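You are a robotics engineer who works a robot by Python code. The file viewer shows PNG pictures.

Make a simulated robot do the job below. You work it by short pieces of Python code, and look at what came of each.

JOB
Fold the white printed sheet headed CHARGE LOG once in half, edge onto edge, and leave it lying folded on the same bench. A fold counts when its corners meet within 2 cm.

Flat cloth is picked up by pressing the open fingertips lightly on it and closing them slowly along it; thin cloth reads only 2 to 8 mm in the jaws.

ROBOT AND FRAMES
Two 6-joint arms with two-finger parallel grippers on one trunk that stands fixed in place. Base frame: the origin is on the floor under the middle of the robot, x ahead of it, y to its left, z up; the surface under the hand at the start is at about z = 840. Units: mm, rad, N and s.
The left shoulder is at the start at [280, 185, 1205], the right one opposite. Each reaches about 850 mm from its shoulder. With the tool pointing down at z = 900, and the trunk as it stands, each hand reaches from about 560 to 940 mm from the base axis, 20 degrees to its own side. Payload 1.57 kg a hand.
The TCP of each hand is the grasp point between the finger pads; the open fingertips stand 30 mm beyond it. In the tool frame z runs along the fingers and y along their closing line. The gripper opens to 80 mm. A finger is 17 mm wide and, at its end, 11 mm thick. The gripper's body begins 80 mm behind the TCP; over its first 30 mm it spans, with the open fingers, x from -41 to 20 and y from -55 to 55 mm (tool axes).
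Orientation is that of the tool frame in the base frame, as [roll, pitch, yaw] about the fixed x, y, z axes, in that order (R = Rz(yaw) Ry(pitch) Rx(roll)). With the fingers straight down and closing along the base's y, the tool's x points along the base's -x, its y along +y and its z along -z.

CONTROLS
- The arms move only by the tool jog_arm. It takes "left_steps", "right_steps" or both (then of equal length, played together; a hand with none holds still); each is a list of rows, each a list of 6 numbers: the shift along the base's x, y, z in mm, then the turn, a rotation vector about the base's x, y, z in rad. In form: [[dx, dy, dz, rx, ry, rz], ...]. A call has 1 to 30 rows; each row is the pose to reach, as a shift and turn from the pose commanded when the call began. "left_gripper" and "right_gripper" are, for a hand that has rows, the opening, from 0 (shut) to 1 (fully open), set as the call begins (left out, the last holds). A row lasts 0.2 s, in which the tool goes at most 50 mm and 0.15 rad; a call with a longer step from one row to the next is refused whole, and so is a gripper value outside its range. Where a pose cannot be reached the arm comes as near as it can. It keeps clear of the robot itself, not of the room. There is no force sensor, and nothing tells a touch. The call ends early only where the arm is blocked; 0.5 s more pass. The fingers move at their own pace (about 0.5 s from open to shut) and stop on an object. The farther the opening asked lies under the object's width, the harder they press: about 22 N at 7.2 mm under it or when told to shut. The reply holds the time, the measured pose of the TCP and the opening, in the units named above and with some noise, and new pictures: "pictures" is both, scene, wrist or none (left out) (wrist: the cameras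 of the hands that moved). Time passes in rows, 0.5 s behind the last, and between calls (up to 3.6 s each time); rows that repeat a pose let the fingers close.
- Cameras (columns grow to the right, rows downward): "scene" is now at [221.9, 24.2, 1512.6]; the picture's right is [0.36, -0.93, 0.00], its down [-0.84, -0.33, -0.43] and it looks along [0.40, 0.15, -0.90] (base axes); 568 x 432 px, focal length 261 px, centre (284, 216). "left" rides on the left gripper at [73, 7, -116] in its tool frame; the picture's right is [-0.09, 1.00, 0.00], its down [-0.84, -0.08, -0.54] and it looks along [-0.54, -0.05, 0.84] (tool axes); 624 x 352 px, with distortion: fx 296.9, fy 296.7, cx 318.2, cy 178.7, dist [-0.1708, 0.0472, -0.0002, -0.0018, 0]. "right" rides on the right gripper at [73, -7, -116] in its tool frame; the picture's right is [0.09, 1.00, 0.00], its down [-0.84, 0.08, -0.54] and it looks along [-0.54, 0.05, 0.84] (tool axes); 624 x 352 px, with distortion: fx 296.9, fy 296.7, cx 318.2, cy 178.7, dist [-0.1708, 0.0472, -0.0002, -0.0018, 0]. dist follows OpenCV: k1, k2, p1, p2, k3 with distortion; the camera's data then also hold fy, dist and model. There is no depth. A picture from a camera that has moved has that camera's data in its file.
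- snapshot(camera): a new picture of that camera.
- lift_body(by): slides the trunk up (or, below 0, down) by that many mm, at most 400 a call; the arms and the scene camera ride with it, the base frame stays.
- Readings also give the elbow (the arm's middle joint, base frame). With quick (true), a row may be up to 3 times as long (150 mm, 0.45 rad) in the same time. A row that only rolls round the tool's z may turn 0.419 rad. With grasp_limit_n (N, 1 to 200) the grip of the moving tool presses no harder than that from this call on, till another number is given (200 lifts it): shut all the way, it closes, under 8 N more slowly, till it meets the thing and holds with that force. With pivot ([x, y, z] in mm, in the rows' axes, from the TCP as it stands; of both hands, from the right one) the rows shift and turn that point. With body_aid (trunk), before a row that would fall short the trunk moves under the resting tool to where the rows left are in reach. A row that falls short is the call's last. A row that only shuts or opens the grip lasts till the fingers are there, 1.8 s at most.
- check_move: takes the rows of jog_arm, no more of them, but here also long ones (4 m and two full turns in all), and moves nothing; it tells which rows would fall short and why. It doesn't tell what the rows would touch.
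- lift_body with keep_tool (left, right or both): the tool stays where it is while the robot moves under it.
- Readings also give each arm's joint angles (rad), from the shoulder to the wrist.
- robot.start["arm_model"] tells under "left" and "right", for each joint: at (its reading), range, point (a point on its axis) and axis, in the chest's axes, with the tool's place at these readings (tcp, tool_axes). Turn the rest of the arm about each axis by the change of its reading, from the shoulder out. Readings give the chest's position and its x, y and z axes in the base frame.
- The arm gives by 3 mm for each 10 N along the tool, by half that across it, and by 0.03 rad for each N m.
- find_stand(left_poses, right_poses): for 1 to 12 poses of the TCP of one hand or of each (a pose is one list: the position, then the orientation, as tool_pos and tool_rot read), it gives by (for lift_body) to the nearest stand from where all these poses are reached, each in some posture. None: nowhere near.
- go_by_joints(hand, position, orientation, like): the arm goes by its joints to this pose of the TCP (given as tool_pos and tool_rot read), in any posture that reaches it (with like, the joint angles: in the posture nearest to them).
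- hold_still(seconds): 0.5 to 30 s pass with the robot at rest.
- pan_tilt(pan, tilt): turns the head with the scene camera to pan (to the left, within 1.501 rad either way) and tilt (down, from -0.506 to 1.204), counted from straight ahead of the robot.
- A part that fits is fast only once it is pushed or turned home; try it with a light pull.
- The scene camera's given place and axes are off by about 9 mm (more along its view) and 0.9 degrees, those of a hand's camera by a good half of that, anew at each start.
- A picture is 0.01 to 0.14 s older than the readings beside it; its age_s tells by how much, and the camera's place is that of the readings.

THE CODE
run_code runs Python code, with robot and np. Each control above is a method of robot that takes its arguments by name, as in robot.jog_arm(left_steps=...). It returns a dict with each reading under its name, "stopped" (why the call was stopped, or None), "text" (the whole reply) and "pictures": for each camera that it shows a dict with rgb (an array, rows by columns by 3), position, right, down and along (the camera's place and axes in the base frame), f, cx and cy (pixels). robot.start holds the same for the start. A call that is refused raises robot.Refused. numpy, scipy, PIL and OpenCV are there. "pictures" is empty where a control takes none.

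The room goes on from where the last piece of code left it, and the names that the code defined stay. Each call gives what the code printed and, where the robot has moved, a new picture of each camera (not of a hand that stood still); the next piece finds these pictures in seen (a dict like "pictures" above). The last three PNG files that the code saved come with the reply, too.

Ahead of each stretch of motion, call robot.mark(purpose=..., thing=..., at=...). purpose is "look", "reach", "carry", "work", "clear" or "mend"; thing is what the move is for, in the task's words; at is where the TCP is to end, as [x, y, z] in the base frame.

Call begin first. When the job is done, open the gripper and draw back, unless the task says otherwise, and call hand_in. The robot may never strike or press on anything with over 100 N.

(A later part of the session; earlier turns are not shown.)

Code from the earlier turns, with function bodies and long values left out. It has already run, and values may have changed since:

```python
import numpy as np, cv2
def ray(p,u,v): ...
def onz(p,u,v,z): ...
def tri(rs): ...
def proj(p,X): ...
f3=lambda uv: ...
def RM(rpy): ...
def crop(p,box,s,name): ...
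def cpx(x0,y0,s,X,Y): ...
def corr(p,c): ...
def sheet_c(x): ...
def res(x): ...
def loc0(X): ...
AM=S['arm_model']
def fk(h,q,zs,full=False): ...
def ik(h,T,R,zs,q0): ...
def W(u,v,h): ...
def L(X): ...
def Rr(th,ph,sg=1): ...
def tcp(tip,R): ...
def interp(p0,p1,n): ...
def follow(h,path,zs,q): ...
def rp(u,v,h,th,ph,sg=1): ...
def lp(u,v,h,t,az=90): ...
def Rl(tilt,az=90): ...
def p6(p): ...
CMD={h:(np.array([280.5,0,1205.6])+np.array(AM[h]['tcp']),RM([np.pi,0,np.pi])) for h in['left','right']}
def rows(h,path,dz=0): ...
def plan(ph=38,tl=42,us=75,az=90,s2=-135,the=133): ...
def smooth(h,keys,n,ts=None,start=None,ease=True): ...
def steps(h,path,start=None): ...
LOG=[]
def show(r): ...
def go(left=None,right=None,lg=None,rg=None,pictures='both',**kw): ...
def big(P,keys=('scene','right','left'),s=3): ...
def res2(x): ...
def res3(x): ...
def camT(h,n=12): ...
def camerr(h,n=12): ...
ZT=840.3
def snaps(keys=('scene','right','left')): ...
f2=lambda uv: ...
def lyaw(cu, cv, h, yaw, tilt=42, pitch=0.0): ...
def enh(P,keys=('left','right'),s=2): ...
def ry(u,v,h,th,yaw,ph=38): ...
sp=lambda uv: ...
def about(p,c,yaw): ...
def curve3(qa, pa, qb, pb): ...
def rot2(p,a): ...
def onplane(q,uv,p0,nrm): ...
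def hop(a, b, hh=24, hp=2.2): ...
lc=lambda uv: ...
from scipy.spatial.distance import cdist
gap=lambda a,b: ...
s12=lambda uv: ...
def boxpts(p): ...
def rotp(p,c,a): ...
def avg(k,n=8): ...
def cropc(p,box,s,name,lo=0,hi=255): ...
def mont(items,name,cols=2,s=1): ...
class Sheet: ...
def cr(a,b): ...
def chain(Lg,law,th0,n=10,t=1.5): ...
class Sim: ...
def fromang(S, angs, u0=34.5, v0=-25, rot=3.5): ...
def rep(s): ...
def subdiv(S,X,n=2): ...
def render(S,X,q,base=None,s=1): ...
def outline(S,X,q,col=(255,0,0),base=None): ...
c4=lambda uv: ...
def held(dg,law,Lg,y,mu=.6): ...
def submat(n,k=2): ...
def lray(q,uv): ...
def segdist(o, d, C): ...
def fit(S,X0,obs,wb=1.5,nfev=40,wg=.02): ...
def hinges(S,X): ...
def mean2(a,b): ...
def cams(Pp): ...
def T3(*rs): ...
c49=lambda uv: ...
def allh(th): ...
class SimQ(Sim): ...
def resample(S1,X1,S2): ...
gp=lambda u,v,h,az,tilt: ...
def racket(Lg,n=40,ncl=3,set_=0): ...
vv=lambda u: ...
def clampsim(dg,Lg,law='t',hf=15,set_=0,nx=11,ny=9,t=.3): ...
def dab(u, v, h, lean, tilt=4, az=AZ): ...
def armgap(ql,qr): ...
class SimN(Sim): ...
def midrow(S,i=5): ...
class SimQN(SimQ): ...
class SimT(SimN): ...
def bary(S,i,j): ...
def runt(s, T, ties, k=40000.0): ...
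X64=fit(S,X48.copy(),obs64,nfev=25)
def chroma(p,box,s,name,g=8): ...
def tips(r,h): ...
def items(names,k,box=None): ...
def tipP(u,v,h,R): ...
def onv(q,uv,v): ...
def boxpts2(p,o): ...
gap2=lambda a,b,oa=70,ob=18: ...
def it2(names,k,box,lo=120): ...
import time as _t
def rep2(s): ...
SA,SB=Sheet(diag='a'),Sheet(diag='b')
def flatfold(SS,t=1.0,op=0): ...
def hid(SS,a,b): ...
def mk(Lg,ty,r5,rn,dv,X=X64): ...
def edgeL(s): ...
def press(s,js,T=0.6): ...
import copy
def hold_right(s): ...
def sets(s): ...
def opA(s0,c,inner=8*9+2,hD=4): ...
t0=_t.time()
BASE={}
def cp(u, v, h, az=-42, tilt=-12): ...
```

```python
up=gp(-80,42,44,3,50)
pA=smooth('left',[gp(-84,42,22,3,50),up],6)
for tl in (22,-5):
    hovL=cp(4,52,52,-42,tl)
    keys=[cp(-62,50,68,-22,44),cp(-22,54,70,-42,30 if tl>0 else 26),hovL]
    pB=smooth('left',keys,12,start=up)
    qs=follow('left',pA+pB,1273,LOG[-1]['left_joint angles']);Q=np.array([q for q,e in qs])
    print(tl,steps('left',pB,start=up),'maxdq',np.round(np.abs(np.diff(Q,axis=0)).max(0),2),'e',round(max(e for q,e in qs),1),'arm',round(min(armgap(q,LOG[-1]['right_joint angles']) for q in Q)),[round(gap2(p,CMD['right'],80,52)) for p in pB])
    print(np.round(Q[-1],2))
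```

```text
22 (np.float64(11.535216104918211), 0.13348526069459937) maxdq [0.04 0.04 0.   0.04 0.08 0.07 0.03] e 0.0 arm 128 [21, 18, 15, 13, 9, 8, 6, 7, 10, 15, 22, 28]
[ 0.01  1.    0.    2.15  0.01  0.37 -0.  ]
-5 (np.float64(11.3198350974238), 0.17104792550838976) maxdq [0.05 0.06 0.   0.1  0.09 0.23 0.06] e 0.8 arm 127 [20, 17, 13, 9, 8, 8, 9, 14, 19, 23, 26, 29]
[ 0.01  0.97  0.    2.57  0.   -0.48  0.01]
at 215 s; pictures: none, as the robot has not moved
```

```python
up=gp(-78,48,44,5,50)
pA=smooth('left',[gp(-84,42,22,3,50),up],6)
for tl in (22,0):
    hovL=cp(6,55,50,-42,tl)
    keys=[cp(-52,66,68,0,44),cp(-2,74,70,-24,30 if tl>0 else 22),hovL]
    pB=smooth('left',keys,12 if tl>0 else 13,start=up)
    qs=follow('left',pA+pB,1273,LOG[-1]['left_joint angles']);Q=np.array([q for q,e in qs])
    print(tl,steps('left',pB,start=up),'maxdq',np.round(np.abs(np.diff(Q,axis=0)).max(0),2),'e',round(max(e for q,e in qs),1),'arm',round(min(armgap(q,LOG[-1]['right_joint angles']) for q in Q)),[round(gap2(p,CMD['right'],80,52)) for p in pB])
    print(np.round(Q[-1],2),np.round(Q[-5:,4],2))
    for p in (cp(6,55,5,-42,tl),cp(-6,42,5,-42,tl)):
        q,e=ik('left',*p,1273,Q[-1]);print('  low',round(gap2(p,CMD['right'],80,52)),round(armgap(q,LOG[-1]['right_joint angles'])),round(e,1))
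```

```text
22 (np.float64(15.398558543350607), 0.11945498908107065) maxdq [0.04 0.05 0.   0.02 0.08 0.05 0.03] e 0.0 arm 148 [34, 39, 43, 47, 51, 54, 55, 52, 47, 41, 36, 31]
[ 0.02  1.01  0.    2.15 -0.    0.37 -0.  ] [ 0.15  0.1   0.06  0.02 -0.  ]
  low 32 152 0.0
  low 16 135 0.0
0 (np.float64(15.809055808939345), 0.1337924035491855) maxdq [0.04 0.05 0.   0.06 0.44 0.15 0.4 ] e 0.0 arm 154 [34, 39, 44, 47, 50, 53, 54, 51, 49, 45, 41, 37, 32]
[ 0.03  0.96  0.    2.5  -0.   -0.32 -0.  ] [ 0.2   0.32 -0.11 -0.01 -0.  ]
  low 32 151 0.0
  low 14 131 0.0
at 215 s; pictures: none, as the robot has not moved
```

```python
TL=22
hovL=cp(15,58.5,50,-42,TL)
keys=[cp(-52,66,68,0,44),cp(2,74,72,-24,30),hovL]
pB=smooth('left',keys,12,start=up)
print(steps('left',pB,start=up),min(gap2(p,CMD['right'],80,52) for p in pB),min(gap2(p,CMD['right'],44,52) for p in pA))
robot.mark(purpose='clear',thing='fold of the CHARGE LOG sheet, left part',at=[float(x) for x in up[0]])
r=go(left=pA,pictures=None)
robot.mark(purpose='mend',thing='bent-up left corner of the CHARGE LOG sheet',at=[float(x) for x in hovL[0]])
r=go(left=pB,lg=1.0,pictures=None)
P87={k:avg(k,12) for k in ('left','right','scene')}
enh(P87)
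cropc(P87['scene'],(230,170,350,260),8,'scene.png')
```

```text
(np.float64(15.412576913656409), 0.11768725180752654) 33.98831047839186 30.32097341412109
t 217.1 stopped None chest [279.6, -0.6, 1272.9]
left tip [-83.9   48.71  42.98] err [ 0.05  1.2  -0.98] rot err mrad [ 0.52 -1.63 -0.66] open 43.8 q [0.272, 1.26, 0.0, 2.039, 0.653, 0.742, -0.122]
right tip [-90.7  -90.06   2.04] err [ 0.12 -0.13  1.77] rot err mrad [ 1.56 -6.08 -3.18] open 52.0 q [-0.672, 1.131, 0.0, 1.932, -0.049, 0.23, -0.031]
t 220.1 stopped None chest [279.6, -0.7, 1272.9]
left tip [14.14 59.88 49.92] err [-0.97  1.51 -0.02] rot err mrad [-5.1  -3.44 -1.31] open 79.8 q [0.051, 1.012, 0.0, 2.135, -0.028, 0.375, -0.003]
right tip [-90.7  -90.06   2.04] err [ 0.12 -0.13  1.77] rot err mrad [ 1.56 -6.08 -3.18] open 52.0 q [-0.672, 1.131, 0.0, 1.932, -0.049, 0.23, -0.031]
at 220 s; pictures: scene, left, left.png, right.png, scene.png
```

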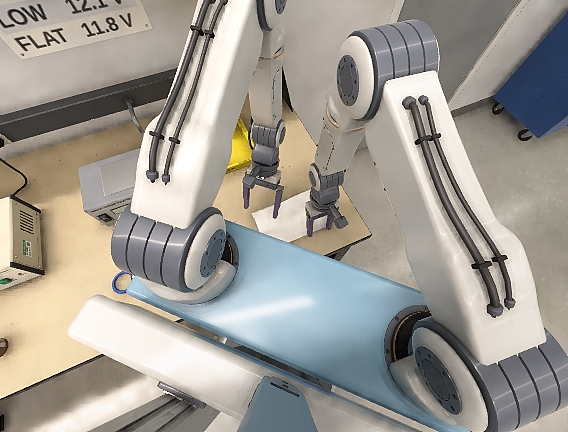

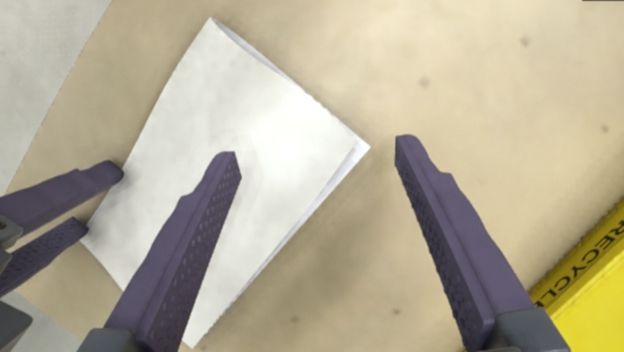

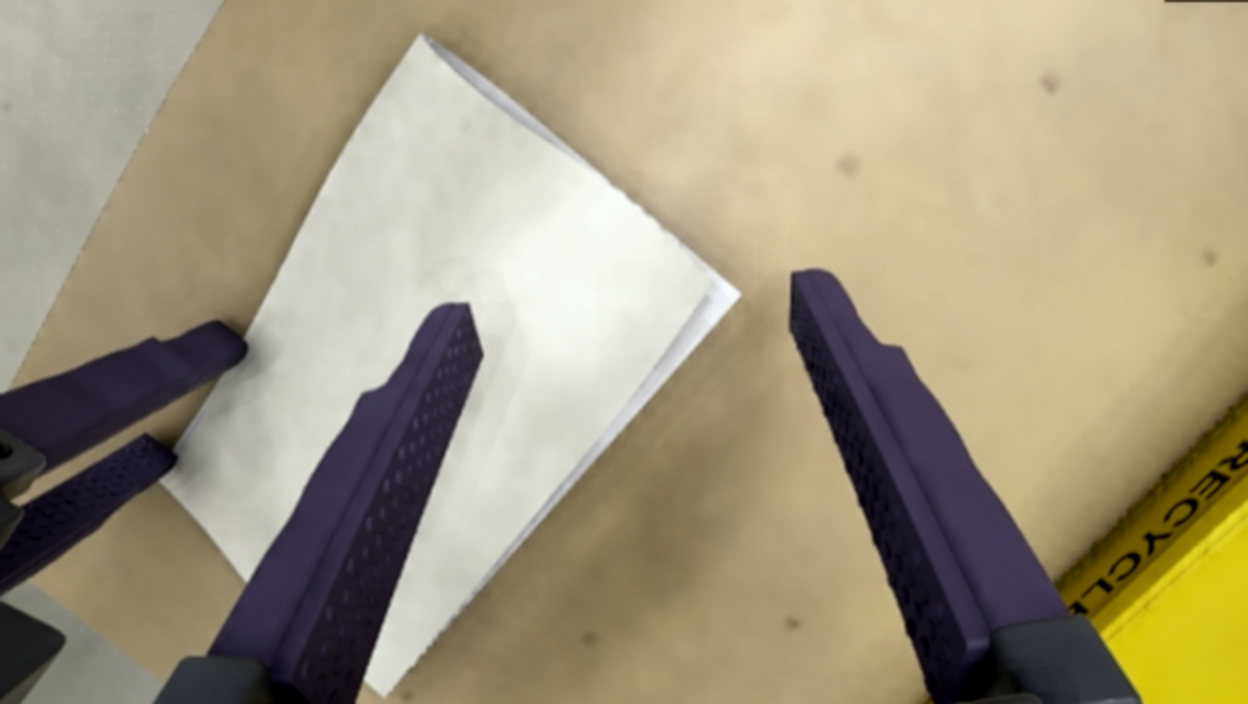

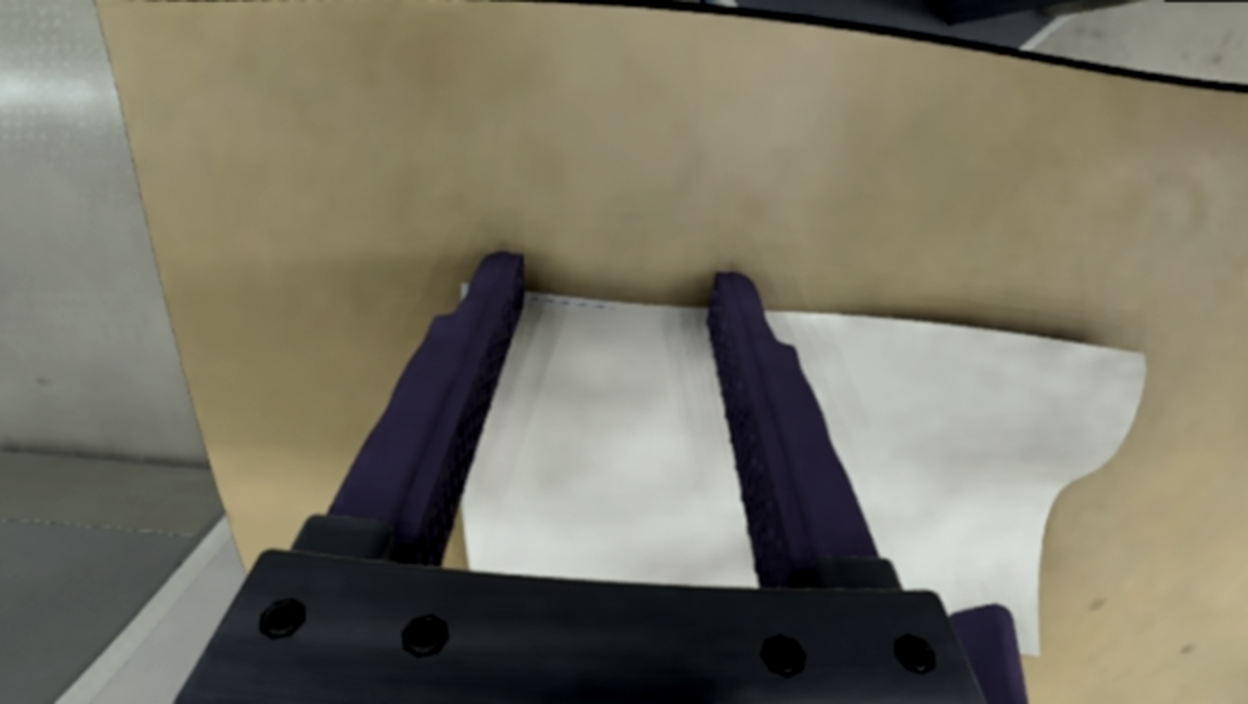

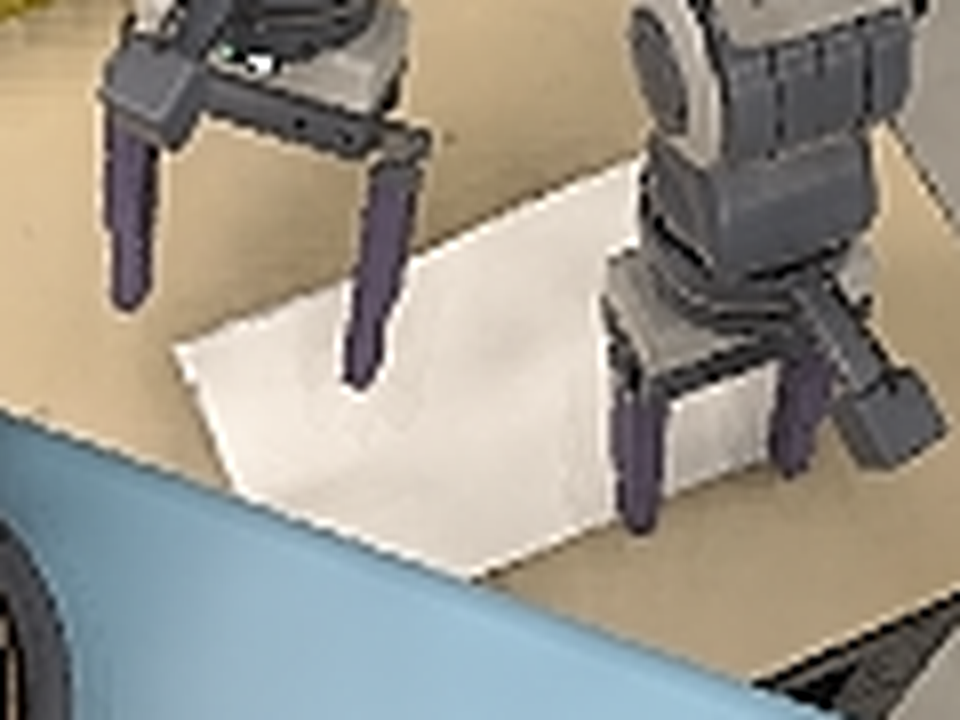

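```python
P87={k:avg(k,20) for k in ('left','right','scene')}
qL,qR,qS=cams(P87)
cropc(P87['left'],(320,110,390,180),14,'a.png',170,255)
cropc(P87['right'],(490,290,550,350),14,'b.png',60,230)
print('A',np.round(L(onz(qL,*f2((741,294)),ZT+1)),1),'C',np.round(L(onz(qL,*f2((386,697)),ZT+2)),1))
print('D',T3((qL,f2((714,283))),(qR,f2((1038,656)))),T3((qL,f2((714,283))),(qS,sp((172,348)))))
pb=[f2(p) for p in [(1144,354),(1145,385),(1133,430),(1108,463),(1070,482),(1050,510),(1042,560),(1039,610),(1038,656)]]
pa=[f2(p) for p in [(423,36),(450,66),(490,101),(540,137),(590,168),(640,208),(680,245)]]
for x,e in curve3(qL,pa,qR,pb): print('left edge',np.round(x,1),e)
```

```text
A [39.1 83.   1. ] C [  49.1 -143.5    2. ]
D (array([27.2, 78.5, 33.8]), [1.2, 1.2]) (array([26.8, 82. , 33.5]), [2.7, 2.7])
left edge [-89.8  75.8  17.6] 0.8
left edge [-74.4  74.9  24.2] 0.0
left edge [-58.1  74.9  24. ] 0.1
left edge [-42.   76.6  15. ] 0.0
left edge [-25.5  79.8   6.2] 0.0
left edge [-4.7 81.1  9.1] 0.0
left edge [12.3 80.9 18.5] 0.1
at 220 s; pictures: a.png, b.png
```

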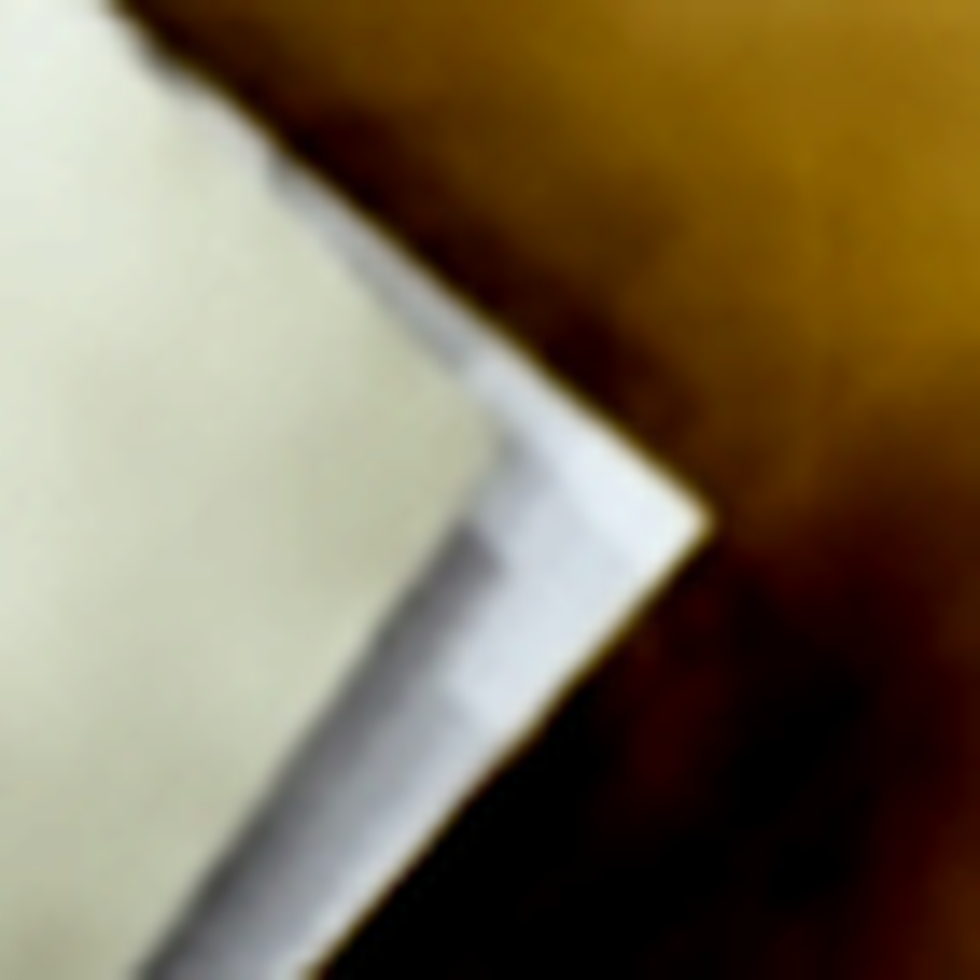

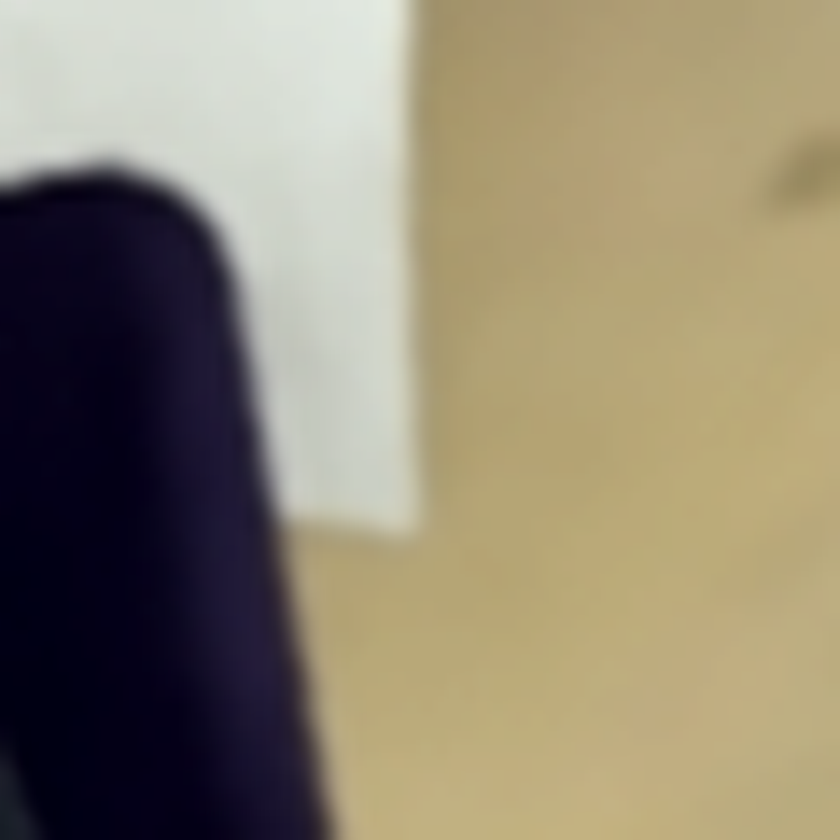

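```python
def opB(s0,H,beta,phi,k=0,T=0.9):
    # pinch the strip just outside the diagonal that ends at far-edge column 3-k
    s=copy.deepcopy(s0);ri,rx=hold_right(s)
    a,b,c,d=10*9+3-k,9*9+2-k,10*9+2-k,9*9+1-k;idx=np.array([a,b,c,d]);X=s.X[idx].copy()
    def frame(X):
        ex=X[1]-X[0];ex/=np.linalg.norm(ex);ey=(X[2]+X[3]-X[0]-X[1]);ey-=ex*(ey@ex);ey/=np.linalg.norm(ey);return np.c_[ex,ey,np.cross(ex,ey)]
    F0=frame(X);o0=(X[0]+X[1])/2;loc=(X-o0)@F0
    eh=F0[:,0]*[1,1,0];eh/=np.linalg.norm(eh);oh=np.array([eh[1],-eh[0],0]);oh*=np.sign(oh@F0[:,1]);z=np.array([0,0,1.])
    b0=np.arcsin(-F0[2,0]);n0=z-F0[:,0]*F0[2,0];n0/=np.linalg.norm(n0);f0=np.arctan2(F0[:,1]@n0,F0[:,1]@oh)
    def pose(t,w):
        be=b0+(np.radians(beta)-b0)*t;ph=f0+(np.radians(phi)-f0)*w;ex=eh*np.cos(be)-z*np.sin(be);n=z*np.cos(be)+eh*np.sin(be);ey=oh*np.cos(ph)+n*np.sin(ph)
        o=o0+z*(H-o0[2])*t+np.array([-1,0,0])*(125-np.sqrt(125**2-H**2)+8*w)*t-oh*6*w
        return o+loc@np.c_[ex,ey,np.cross(ex,ey)].T
    def p(t): t=min(1,t*1.15);return np.r_[ri,idx],np.vstack([rx,pose(min(1,t*1.4),t)])
    s.run(T,pins=p);Xm=s.X.copy()
    s.run(0.45,pins=lambda a:(ri,rx));s.run(0.5);return s,Xm,np.degrees(f0)
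t0=_t.time()
for key,s in BASE.items():
    for H,beta,phi in [(45,25,-20),(45,25,-50),(50,25,-80)]:
        s2,Xm,f0=opB(s,H,beta,phi);print(key[1],H,beta,phi,'f0',round(f0),'Dmax',np.round(Xm[90]),rep2(s2)[:34],sets(s2),edgeL(s2),round(_t.time()-t0))
```

```text
48 45 25 -20 f0 34 Dmax [ 8. 77. 23.] D-A [ 0 -7 36] C-B [-2  1  1] mid  [[0], [0, 0], [-42, -42, -42], [0, 0, 0, 0]] [12, 23, 25, 29, 32, 36] 4
48 45 25 -50 f0 34 Dmax [ 9. 66.  6.] D-A [ 0 -3 24] C-B [-2  1  1] mid  [[0], [0, 0], [-42, -31, -20], [0, 0, 0, 0]] [12, 23, 24, 27, 26, 24] 8
48 50 25 -80 f0 34 Dmax [ 5. 53.  3.] D-A [-1  0 12] C-B [-1  1  1] mid  [[0], [0, 0], [-42, -17, 16], [0, 6, 3, 0]] [12, 23, 24, 25, 18, 12] 14
85 45 25 -20 f0 34 Dmax [ 7. 74. 23.] D-A [  4 -10  33] C-B [-10  -5   1 [[0], [0, 0], [-42, -42, -42], [0, 0, 0, 0]] [18, 31, 32, 34, 33, 33] 20
85 45 25 -50 f0 34 Dmax [ 9. 63.  6.] D-A [  4 -11  33] C-B [-10  -5   1 [[0], [0, 0], [-42, -42, -42], [0, 0, 0, 0]] [18, 31, 32, 34, 33, 33] 25
85 50 25 -80 f0 34 Dmax [ 4. 50.  2.] D-A [ 4 -9 29] C-B [-10  -5   1] m [[0], [0, 0], [-42, -42, -29], [0, 0, 0, 0]] [18, 31, 32, 33, 31, 29] 29
at 220 s; pictures: none, as the robot has not moved
```

```python
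def hp(Q,psi,az=-42,tilt=62):
    # Q: point midway between the pads, on the fingers' end plane; psi: elevation of the closing line toward the corner
    R0=gp(0,0,0,az,tilt)[1];z=R0[:,2];y=R0[:,1];n=np.cross(z,y);n*=np.sign(n[2])
    y2=y*np.cos(np.radians(psi))+n*np.sin(np.radians(psi))
    return (W(*Q)-30*z,np.c_[np.cross(y2,z),y2,z])
q=LOG[-1]['left_joint angles']
for psi in (0,40,80,105,130):
    p=hp((22,66,24),psi);q,e=ik('left',*p,1273,q);print(psi,round(e,1),np.round(q,2),'gap',round(gap2(p,CMD['right'],30,52)),'arm',round(armgap(q,LOG[-1]['right_joint angles'])),'low body',round(min(L(x)[2] for x in boxpts2(p,30)[:420])),'cam',np.round(L(p[0]+p[1]@[73,7,-116])))
def opC(s0,H,phi,sh,beta=28,T=0.9):
    s=copy.deepcopy(s0);ri,rx=hold_right(s)
    idx=np.array([10*9+1,9*9+0,10*9+0,10*9+2,9*9+1]);X=s.X[idx].copy()
    ex=X[1]-X[0];ex/=np.linalg.norm(ex);ey=X[2]-X[0];ey-=ex*(ey@ex);ey/=np.linalg.norm(ey);F0=np.c_[ex,ey,np.cross(ex,ey)]
    o0=X[0];loc=(X-o0)@F0;z=np.array([0,0,1.])
    eh=ex*[1,1,0];eh/=np.linalg.norm(eh);oh=np.array([eh[1],-eh[0],0]);oh*=np.sign(oh@ey)
    b0=np.arcsin(-ex[2]);n0=z-ex*ex[2];n0/=np.linalg.norm(n0);f0=np.arctan2(ey@n0,ey@oh)
    def pose(t,w):
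        be=b0+(np.radians(beta)-b0)*t;ph=f0+(np.radians(phi)-f0)*w;e1=eh*np.cos(be)-z*np.sin(be);n=z*np.cos(be)+eh*np.sin(be);e2=oh*np.cos(ph)+n*np.sin(ph)
        o=o0+z*(H-o0[2])*t+np.array([sh[0],sh[1],0])*w
        return o+loc@np.c_[e1,e2,np.cross(e1,e2)].T
    def p(t): t=min(1,t*1.15);return np.r_[ri,idx],np.vstack([rx,pose(min(1,t*1.6),t)])
    s.run(T,pins=p);Xm=s.X.copy();e=np.linalg.norm(Xm[SA.E[:,0]]-Xm[SA.E[:,1]],axis=1)-SA.l0
    s.run(0.45,pins=lambda a:(ri,rx));s.run(0.5);return s,Xm,o0,np.abs(e).max()
t0=_t.time();s=BASE[(75,48,130,36,-42)]
for H,phi,sh in [(45,-60,(-12,-8)),(45,-75,(-15,-10)),(45,-75,(-25,-15)),(45,-90,(-18,-12)),(35,-75,(-15,-10))]:
    s2,Xm,o0,st=opC(s,H,phi,sh);print(H,phi,sh,'from',np.round(o0),'Dmax',np.round(Xm[90]),'strain',round(st,2),rep2(s2)[:34],sets(s2),edgeL(s2),round(_t.time()-t0))
```

```text
0 0.0 [ 0.06  1.55  0.    1.25 -0.04  1.43 -0.02] gap 84 arm 165 low body 39 cam [ 97.   8. 157.]
40 0.0 [ 0.06  1.55  0.    1.25 -0.04  1.43  0.68] gap 59 arm 165 low body 17 cam [ 69. -32. 146.]
80 0.0 [ 0.06  1.55  0.    1.25 -0.04  1.43  1.38] gap 60 arm 165 low body 22 cam [ 64. -67. 110.]
105 0.0 [ 0.06  1.55  0.    1.25 -0.04  1.43  1.82] gap 74 arm 165 low body 24 cam [ 74. -78.  82.]
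130 0.0 [ 0.06  1.55  0.    1.25 -0.04  1.43  2.25] gap 83 arm 165 low body 27 cam [ 92. -78.  56.]
45 -60 (-12, -8) from [24. 53. 29.] Dmax [11. 58. 21.] strain 2.88 D-A [ 0 -3 25] C-B [-3  1  1] mid  [[0], [17, 16], [-42, -42, -42], [0, 0, 0, 0]] [12, 23, 25, 29, 27, 25] 6
45 -75 (-15, -10) from [24. 53. 29.] Dmax [ 6. 52. 20.] strain 2.88 D-A [-3 -2 13] C-B [-3  1  1] mid  [[0], [34, 35], [-42, -42, -42], [0, 0, 0, 0]] [12, 23, 25, 29, 21, 13] 11
45 -75 (-25, -15) from [24. 53. 29.] Dmax [-4. 47. 20.] strain 2.88 D-A [-4 -2  9] C-B [-3  1  1] mid  [[0], [42, 38], [-42, -42, -42], [0, 0, 0, 0]] [12, 23, 25, 29, 19, 9] 17
45 -90 (-18, -12) from [24. 53. 29.] Dmax [ 0. 46. 19.] strain 2.88 D-A [-7 -3  3] C-B [-2  1  1] mid  [[0], [50, 53], [-42, -42, -42], [0, 0, 0, 0]] [11, 23, 25, 29, 16, 3] 23
35 -75 (-15, -10) from [24. 53. 29.] Dmax [ 6. 52. 10.] strain 2.88 D-A [-1 -2 17] C-B [-3  1  1] mid  [[0], [24, 32], [-42, -42, -42], [0, 0, 0, 0]] [12, 23, 24, 29, 23, 17] 29
at 220 s; pictures: none, as the robot has not moved
```

```python
Dp=np.array([27.0,79.5,33.7]);el=np.array([12.3,80.9,18.5])-Dp;el/=np.linalg.norm(el)
o=L(ray(qL,*f2((714,283)))[0]);d1=L(sum(ray(qL,*f2((714,283)))))-o;d2=L(sum(ray(qL,*f2((664,354)))))-o
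npl=np.cross(d1,d2);ef=np.cross(npl,el);ef/=np.linalg.norm(ef);ef*=-np.sign(ef[1]);print('far edge dir (right angle)',np.round(ef,2))
o_=L(ray(qR,*f2((1038,656)))[0]);e1=L(sum(ray(qR,519.6,327.9)))-o_;e2=L(sum(ray(qR,509.5,326.8)))-o_
ef2=np.cross(npl,np.cross(e1,e2));ef2/=np.linalg.norm(ef2);ef2*=-np.sign(ef2[1]);print('far edge dir (two cameras)',np.round(ef2,2))
nf=np.cross(el,ef);nf*=np.sign(nf[2]);print('normal',np.round(nf,2),'slope',np.degrees(np.arccos(nf[2])),'up-slope az',np.degrees(np.arctan2(-nf[1],-nf[0])))
print('v(10,1)',np.round(Dp+27*ef,1),'v(9,0)',np.round(Dp+28*el,1),'v(9,1)',np.round(Dp+27*ef+28*el,1))
print(np.round(L(qL['position']),1))
```

```text
far edge dir (right angle) [ 0.16 -0.96 -0.24]
far edge dir (two cameras) [ 0.17 -0.93 -0.32]
normal [-0.7  -0.28  0.65] slope 49.2523874859219 up-slope az 22.07651544437035
v(10,1) [31.3 53.7 27.1] v(9,0) [ 7.6 81.3 13.6] v(9,1) [11.9 55.5  7. ]
[  8.1  78.5 201.4]
at 220 s; pictures: none, as the robot has not moved
```

```python
E=np.array([32.4,47.4,25.0]);zl=np.array([-0.656,0.591,-0.469])
pre=hp(E-24*zl+2.5*nf,132)
keys=[hp((32,48,60),40,tilt=36),hp((50,32,56),90,tilt=52),pre]
path=smooth('left',keys,21)
qs=follow('left',path,1273,LOG[-1]['left_joint angles']);Q=np.array([q for q,e in qs])
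print(steps('left',path),np.round(np.abs(np.diff(Q,axis=0)).max(0),2),max(e for q,e in qs),min(armgap(q,LOG[-1]['right_joint angles']) for q in Q),min(gap2(p,CMD['right'],40,52) for p in path))
flap=np.array([Dp+a*ef+b*el for a in np.linspace(0,60,7) for b in np.linspace(0,30,4)])
print([round(cdist(np.array([L(x) for x in boxpts2(p,80 if i<1 else 50 if i<3 else 20)]),flap).min()) for i,p in enumerate(path)],round(min(min(L(x)[2] for x in boxpts2(p,20)) for p in path)))
if steps('left',path)[1]<0.15:
    robot.mark(purpose='mend',thing='bent-up left corner of the CHARGE LOG sheet',at=[float(x) for x in hp(E+13*zl,132)[0]])
    r=go(left=path,lg=0.25,pictures=None)
    P88={k:avg(k,12) for k in ('left','right','scene')}
    enh(P88)
    cropc(P88['scene'],(230,170,350,260),8,'scene.png')
```

```text
(np.float64(6.331466630179103), 0.14474487721007764) [0.   0.04 0.   0.08 0.   0.08 0.14] 5.164000768099207e-13 158.35567397807412 38.64993070577197
[26, 22, 24, 25, 26, 27, 26, 27, 28, 29, 30, 29, 28, 26, 25, 23, 22, 20, 18, 17, 16] 18
t 224.9 stopped None chest [279.6, -0.7, 1272.9]
left tip [44.68 33.08 36.47] err [-1.82  0.49 -1.37] rot err mrad [-0.63 -1.63 -4.91] open 19.7 q [0.04, 1.587, 0.0, 1.044, -0.023, 1.592, 2.292]
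right tip [-90.7  -90.06   2.04] err [ 0.12 -0.13  1.77] rot err mrad [ 1.56 -6.08 -3.18] open 52.0 q [-0.672, 1.131, 0.0, 1.932, -0.049, 0.23, -0.031]
at 225 s; pictures: scene, left, left.png, right.png, scene.png
```

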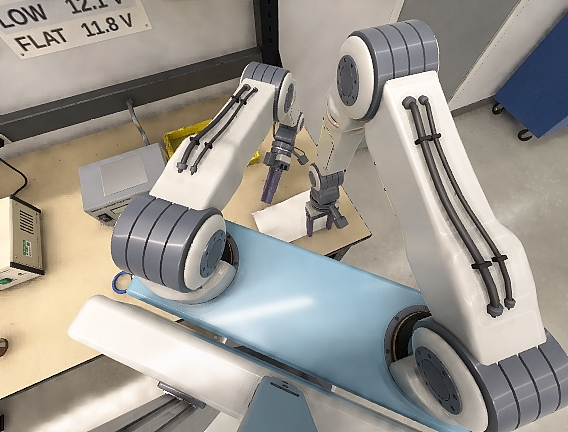

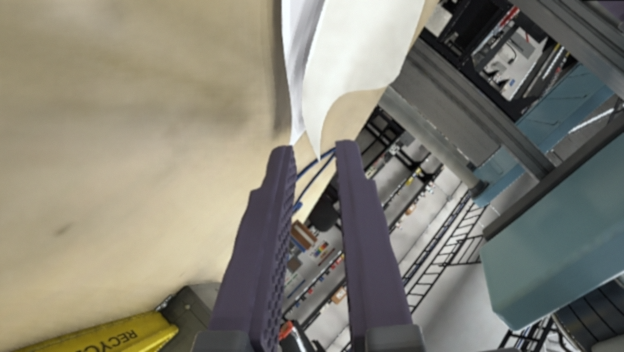

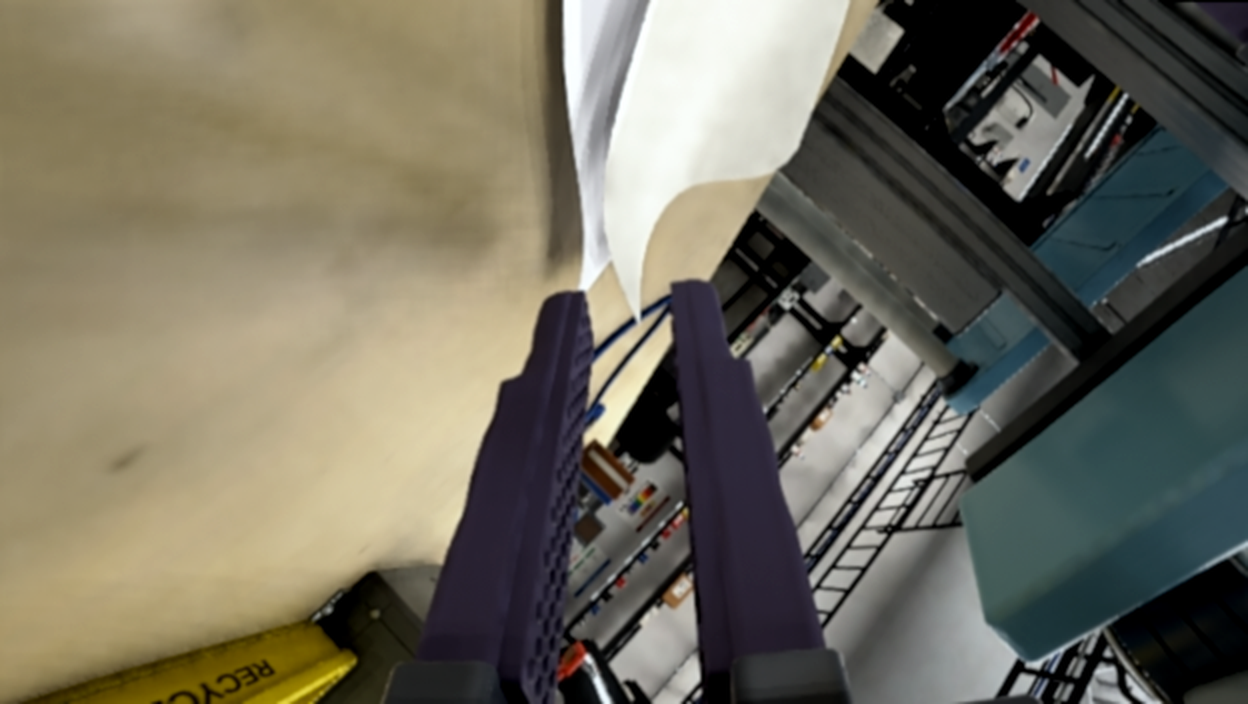

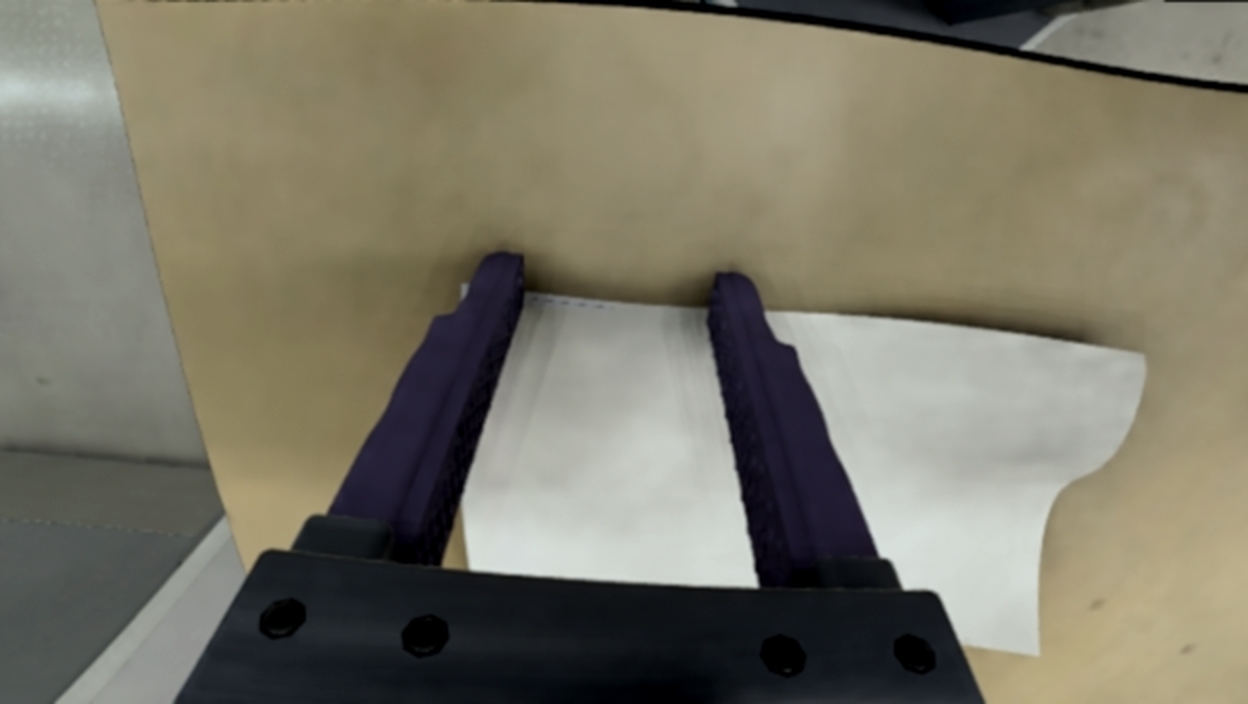

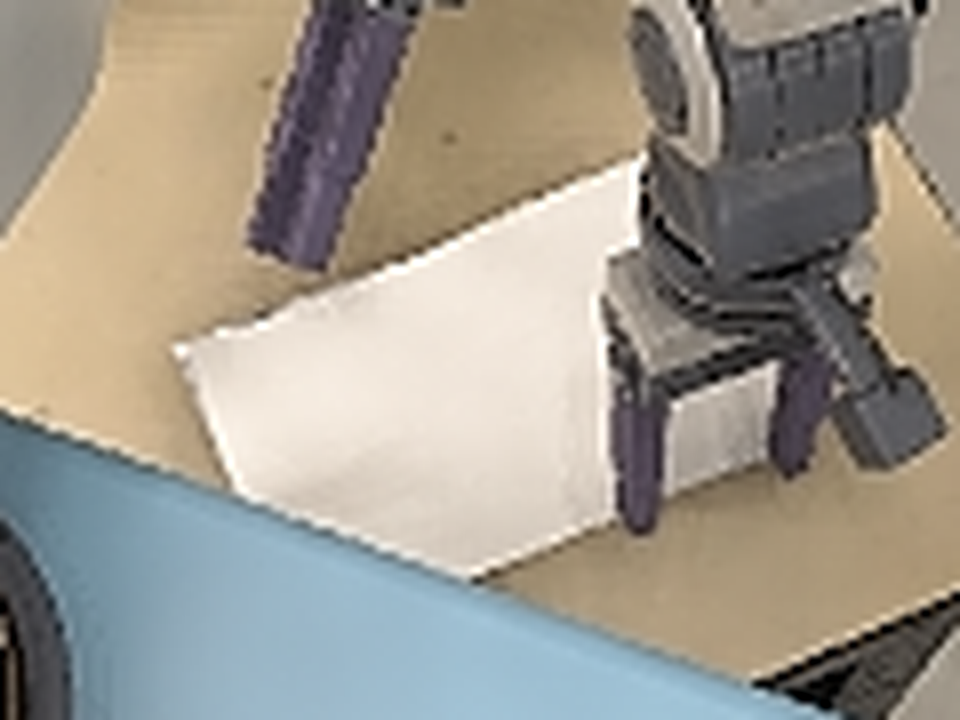

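```python
import inspect
enh(P88)
```

```text
at 225 s; pictures: left.png, right.png
```

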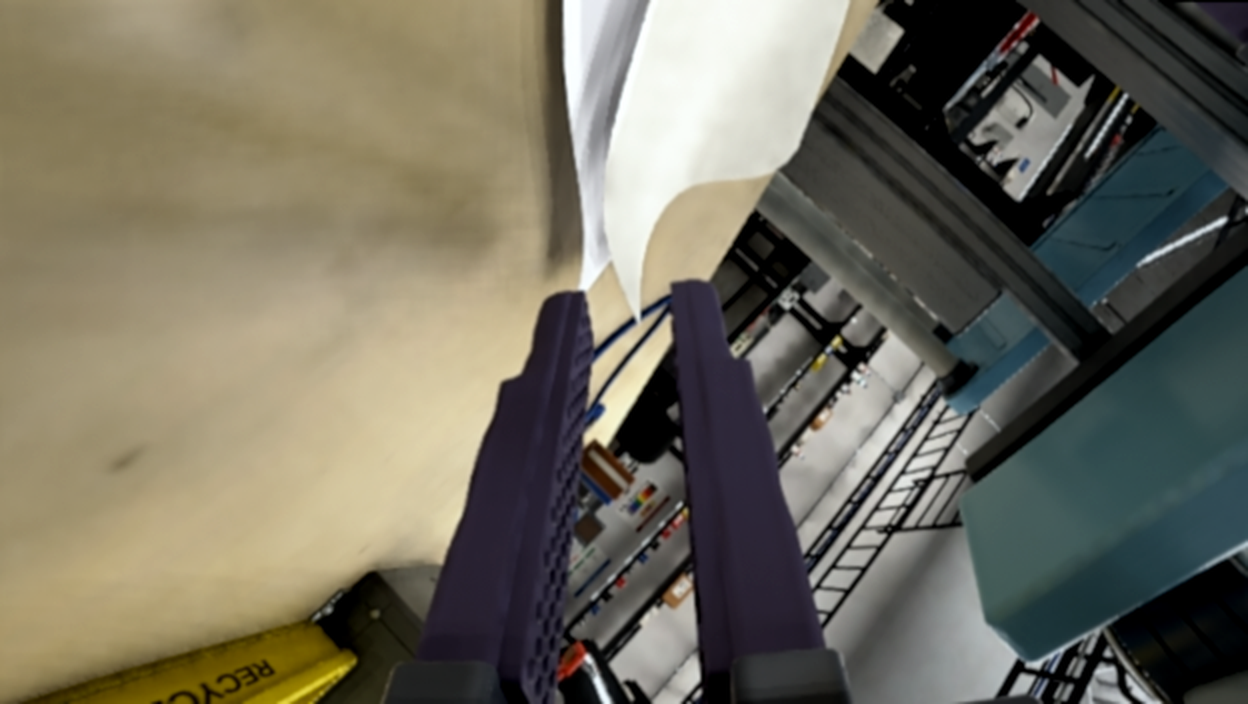

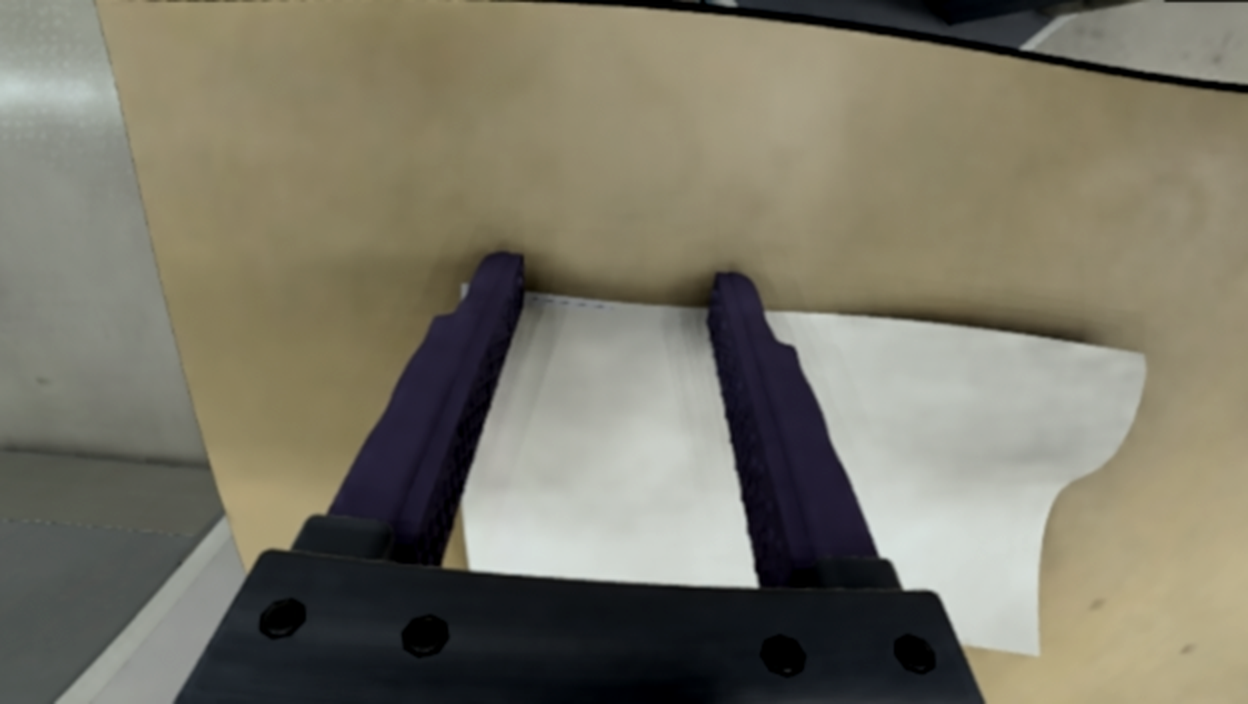

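```python
q87=cams(P87);q88=cams(P88)
print('A',T3((q87[0],f2((741,294))),(q88[0],f2((583,291)))))
print('D',T3((q87[0],f2((714,283))),(q88[0],f2((639,324)))))
print('D',T3((q87[0],f2((714,283))),(q88[0],f2((639,324))),(q88[1],f2((1038,656)))))
print('D',T3((q88[0],f2((639,324))),(q88[1],f2((1038,656)))))
for h in (0,5,10,15,20):
    print(h,np.round(L(onz(q88[0],*f2((583,291)),ZT+h)),1),np.round(L(onz(q87[0],*f2((741,294)),ZT+h)),1))
print(L(q87[0]['position']),L(q88[0]['position']))
cropc(P87['left'],(300,100,420,190),9,'a.png',40,255)
cropc(P88['left'],(260,60,380,190),8,'b.png',40,255)
cropc(P88['scene'],(230,170,350,260),8,'c.png',40,255)
```

```text
A (array([33.6, 81.2, 13.7]), [3.8, 3.8])
D (array([25.5, 79.1, 34.9]), [0.7, 0.7])
D (array([26.3, 77.9, 34.8]), [1.4, 0.9, 1.4])
D (array([26.2, 75.9, 35.3]), [0.0, 0.0])
0 [ 11.3 125.6   0. ] [39.2 83.1  0. ]
5 [ 18.4 108.1   5. ] [38.5 82.9  5. ]
10 [25.6 90.6 10. ] [37.7 82.8 10. ]
15 [32.8 73.1 15. ] [36.9 82.7 15. ]
20 [39.9 55.6 20. ] [36.1 82.6 20. ]
[  8.11  78.48 201.38] [ 104.97 -103.19   65.38]
at 225 s; pictures: a.png, b.png, c.png
```

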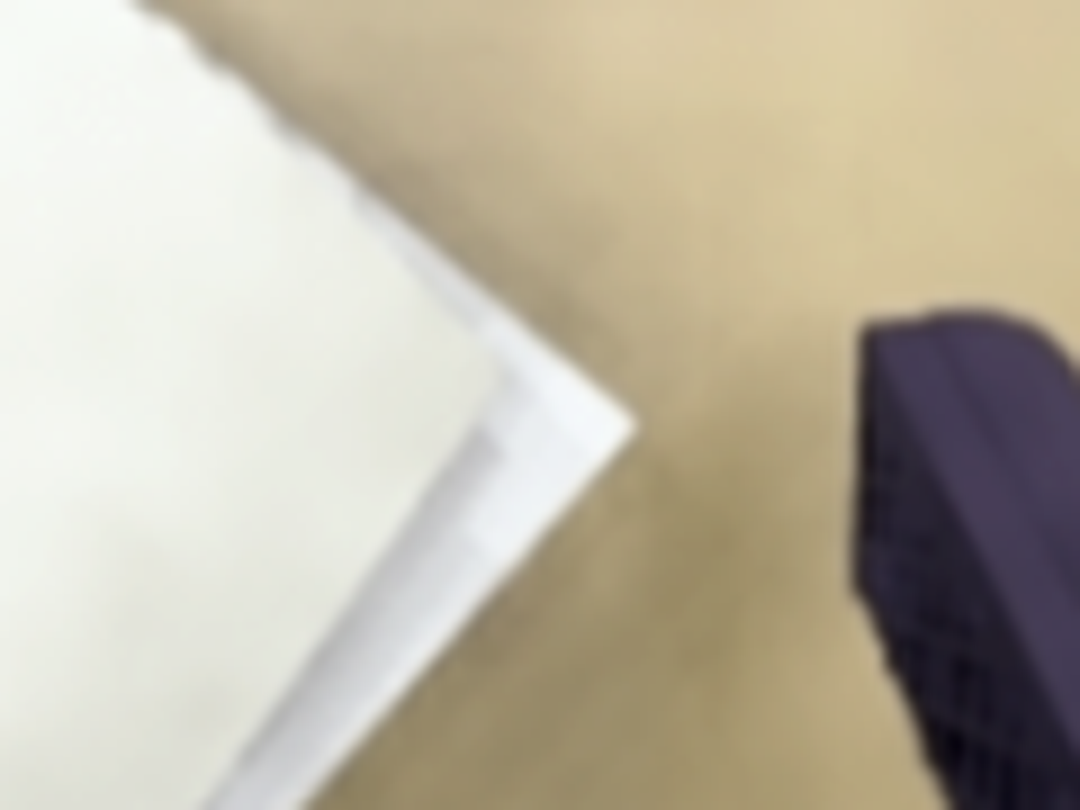

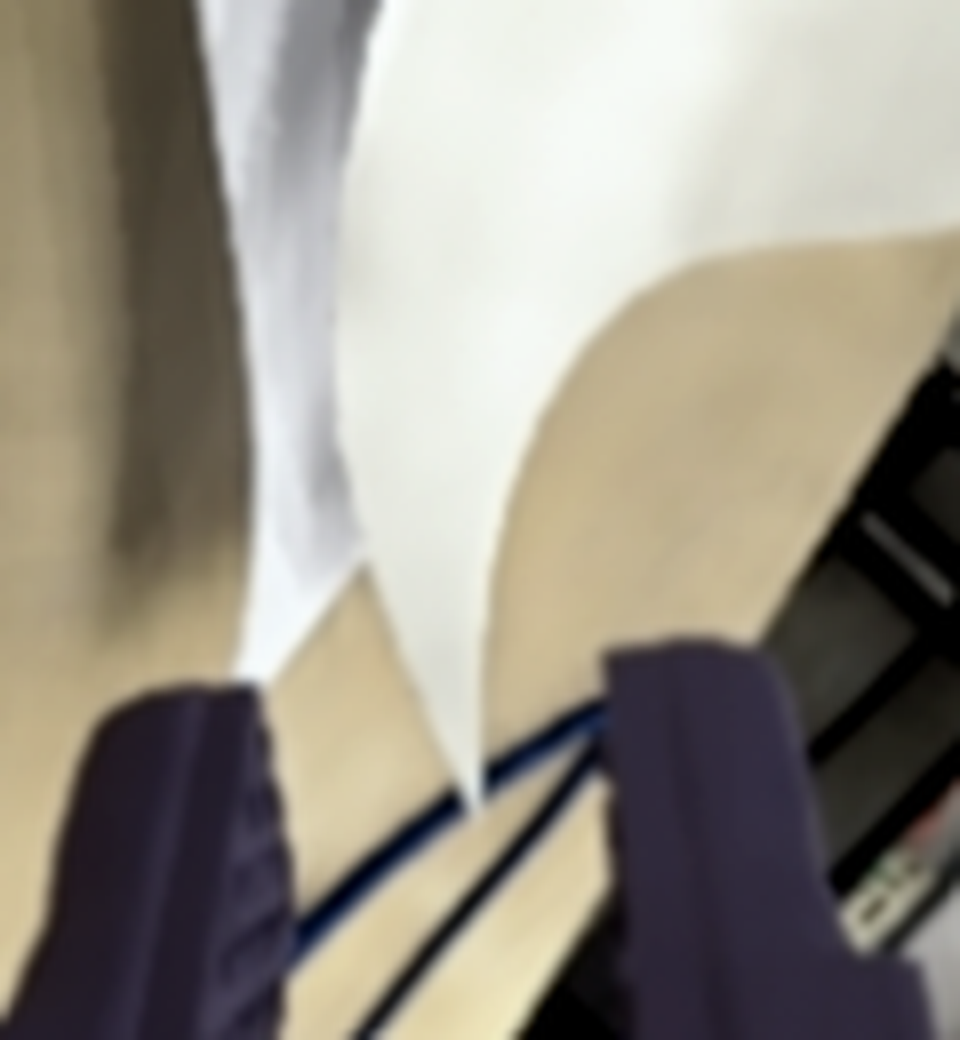

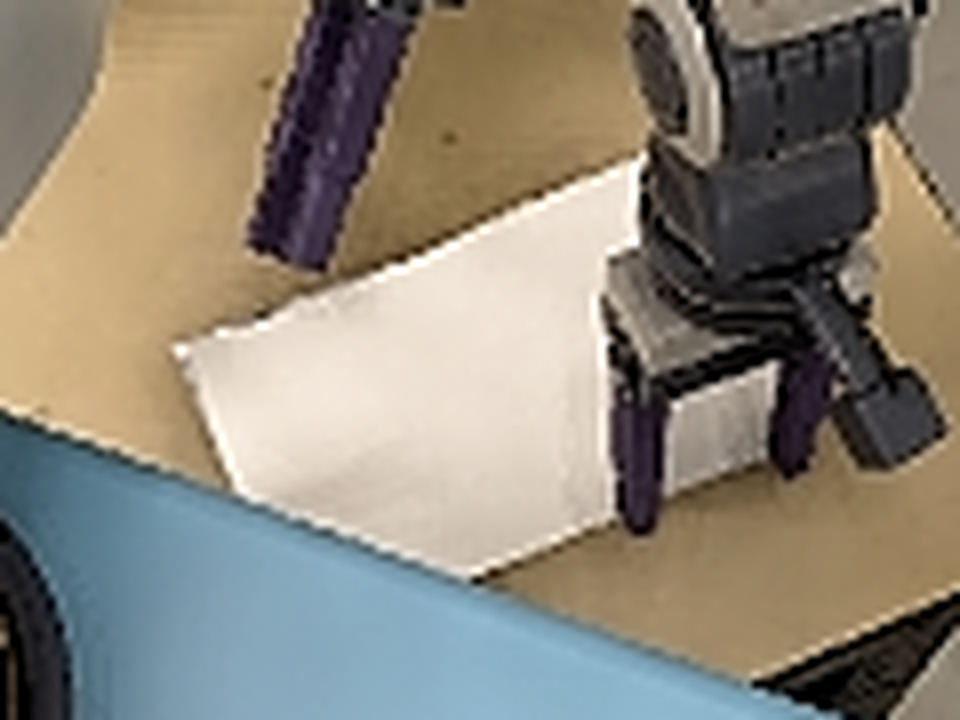

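```python
bb=lambda x,y:(260+(x+.5)/8-.5,60+(y+.5)/8-.5)
aa=lambda x,y:(300+(x+.5)/9-.5,100+(y+.5)/9-.5)
for pa in [(232,725),(230,735),(235,715)]:
    print('A',T3((q87[0],aa(642,424)),(q88[0],bb(*pa))))
print('D',T3((q87[0],aa(512,368)),(q88[0],bb(476,818))))
enh(P87,keys=('left',))
```

```text
A (array([35.3, 82.2, 14.4]), [2.1, 2.1])
A (array([35.6, 82.4, 14.8]), [1.7, 1.7])
A (array([35. , 82. , 14.1]), [2.5, 2.5])
D (array([25.3, 79.4, 34.7]), [0.5, 0.5])
at 225 s; pictures: left.png
```

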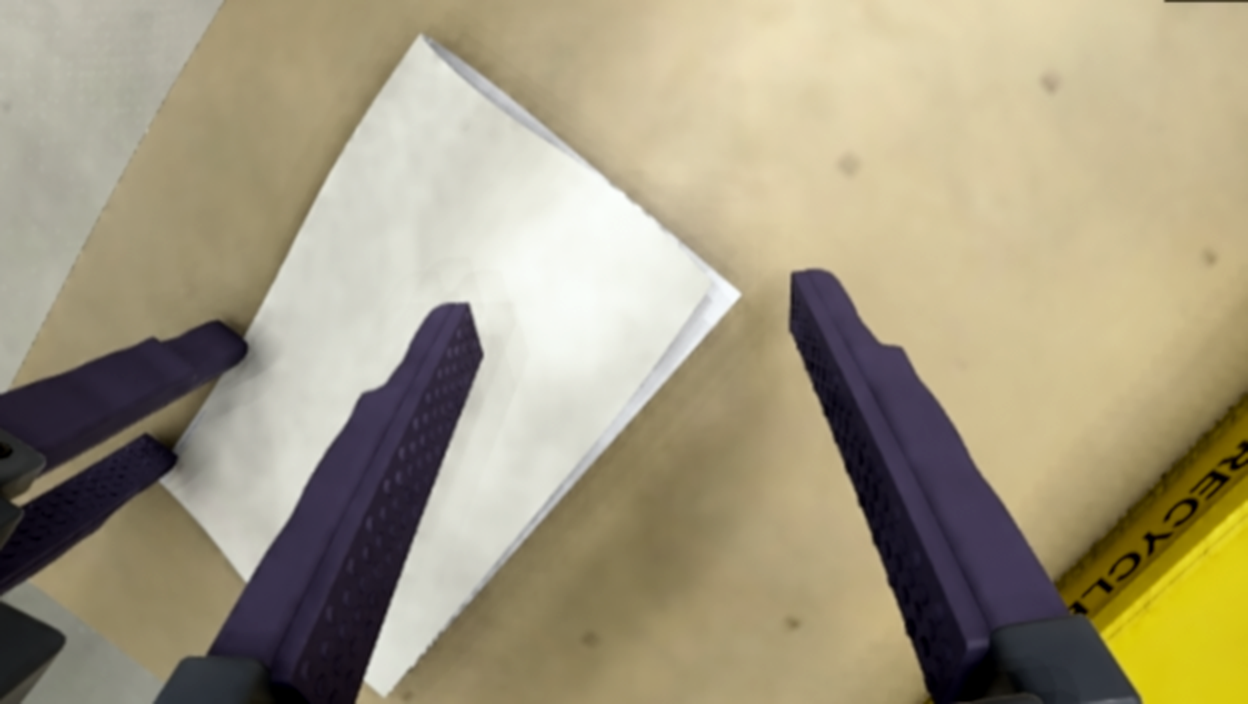

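```python
cropc(P87['left'],(250,120,390,280),7,'a.png',80,255)
cropc(P88['left'],(250,0,390,170),6,'b.png',40,255)
```

```text
at 225 s; pictures: a.png, b.png
```

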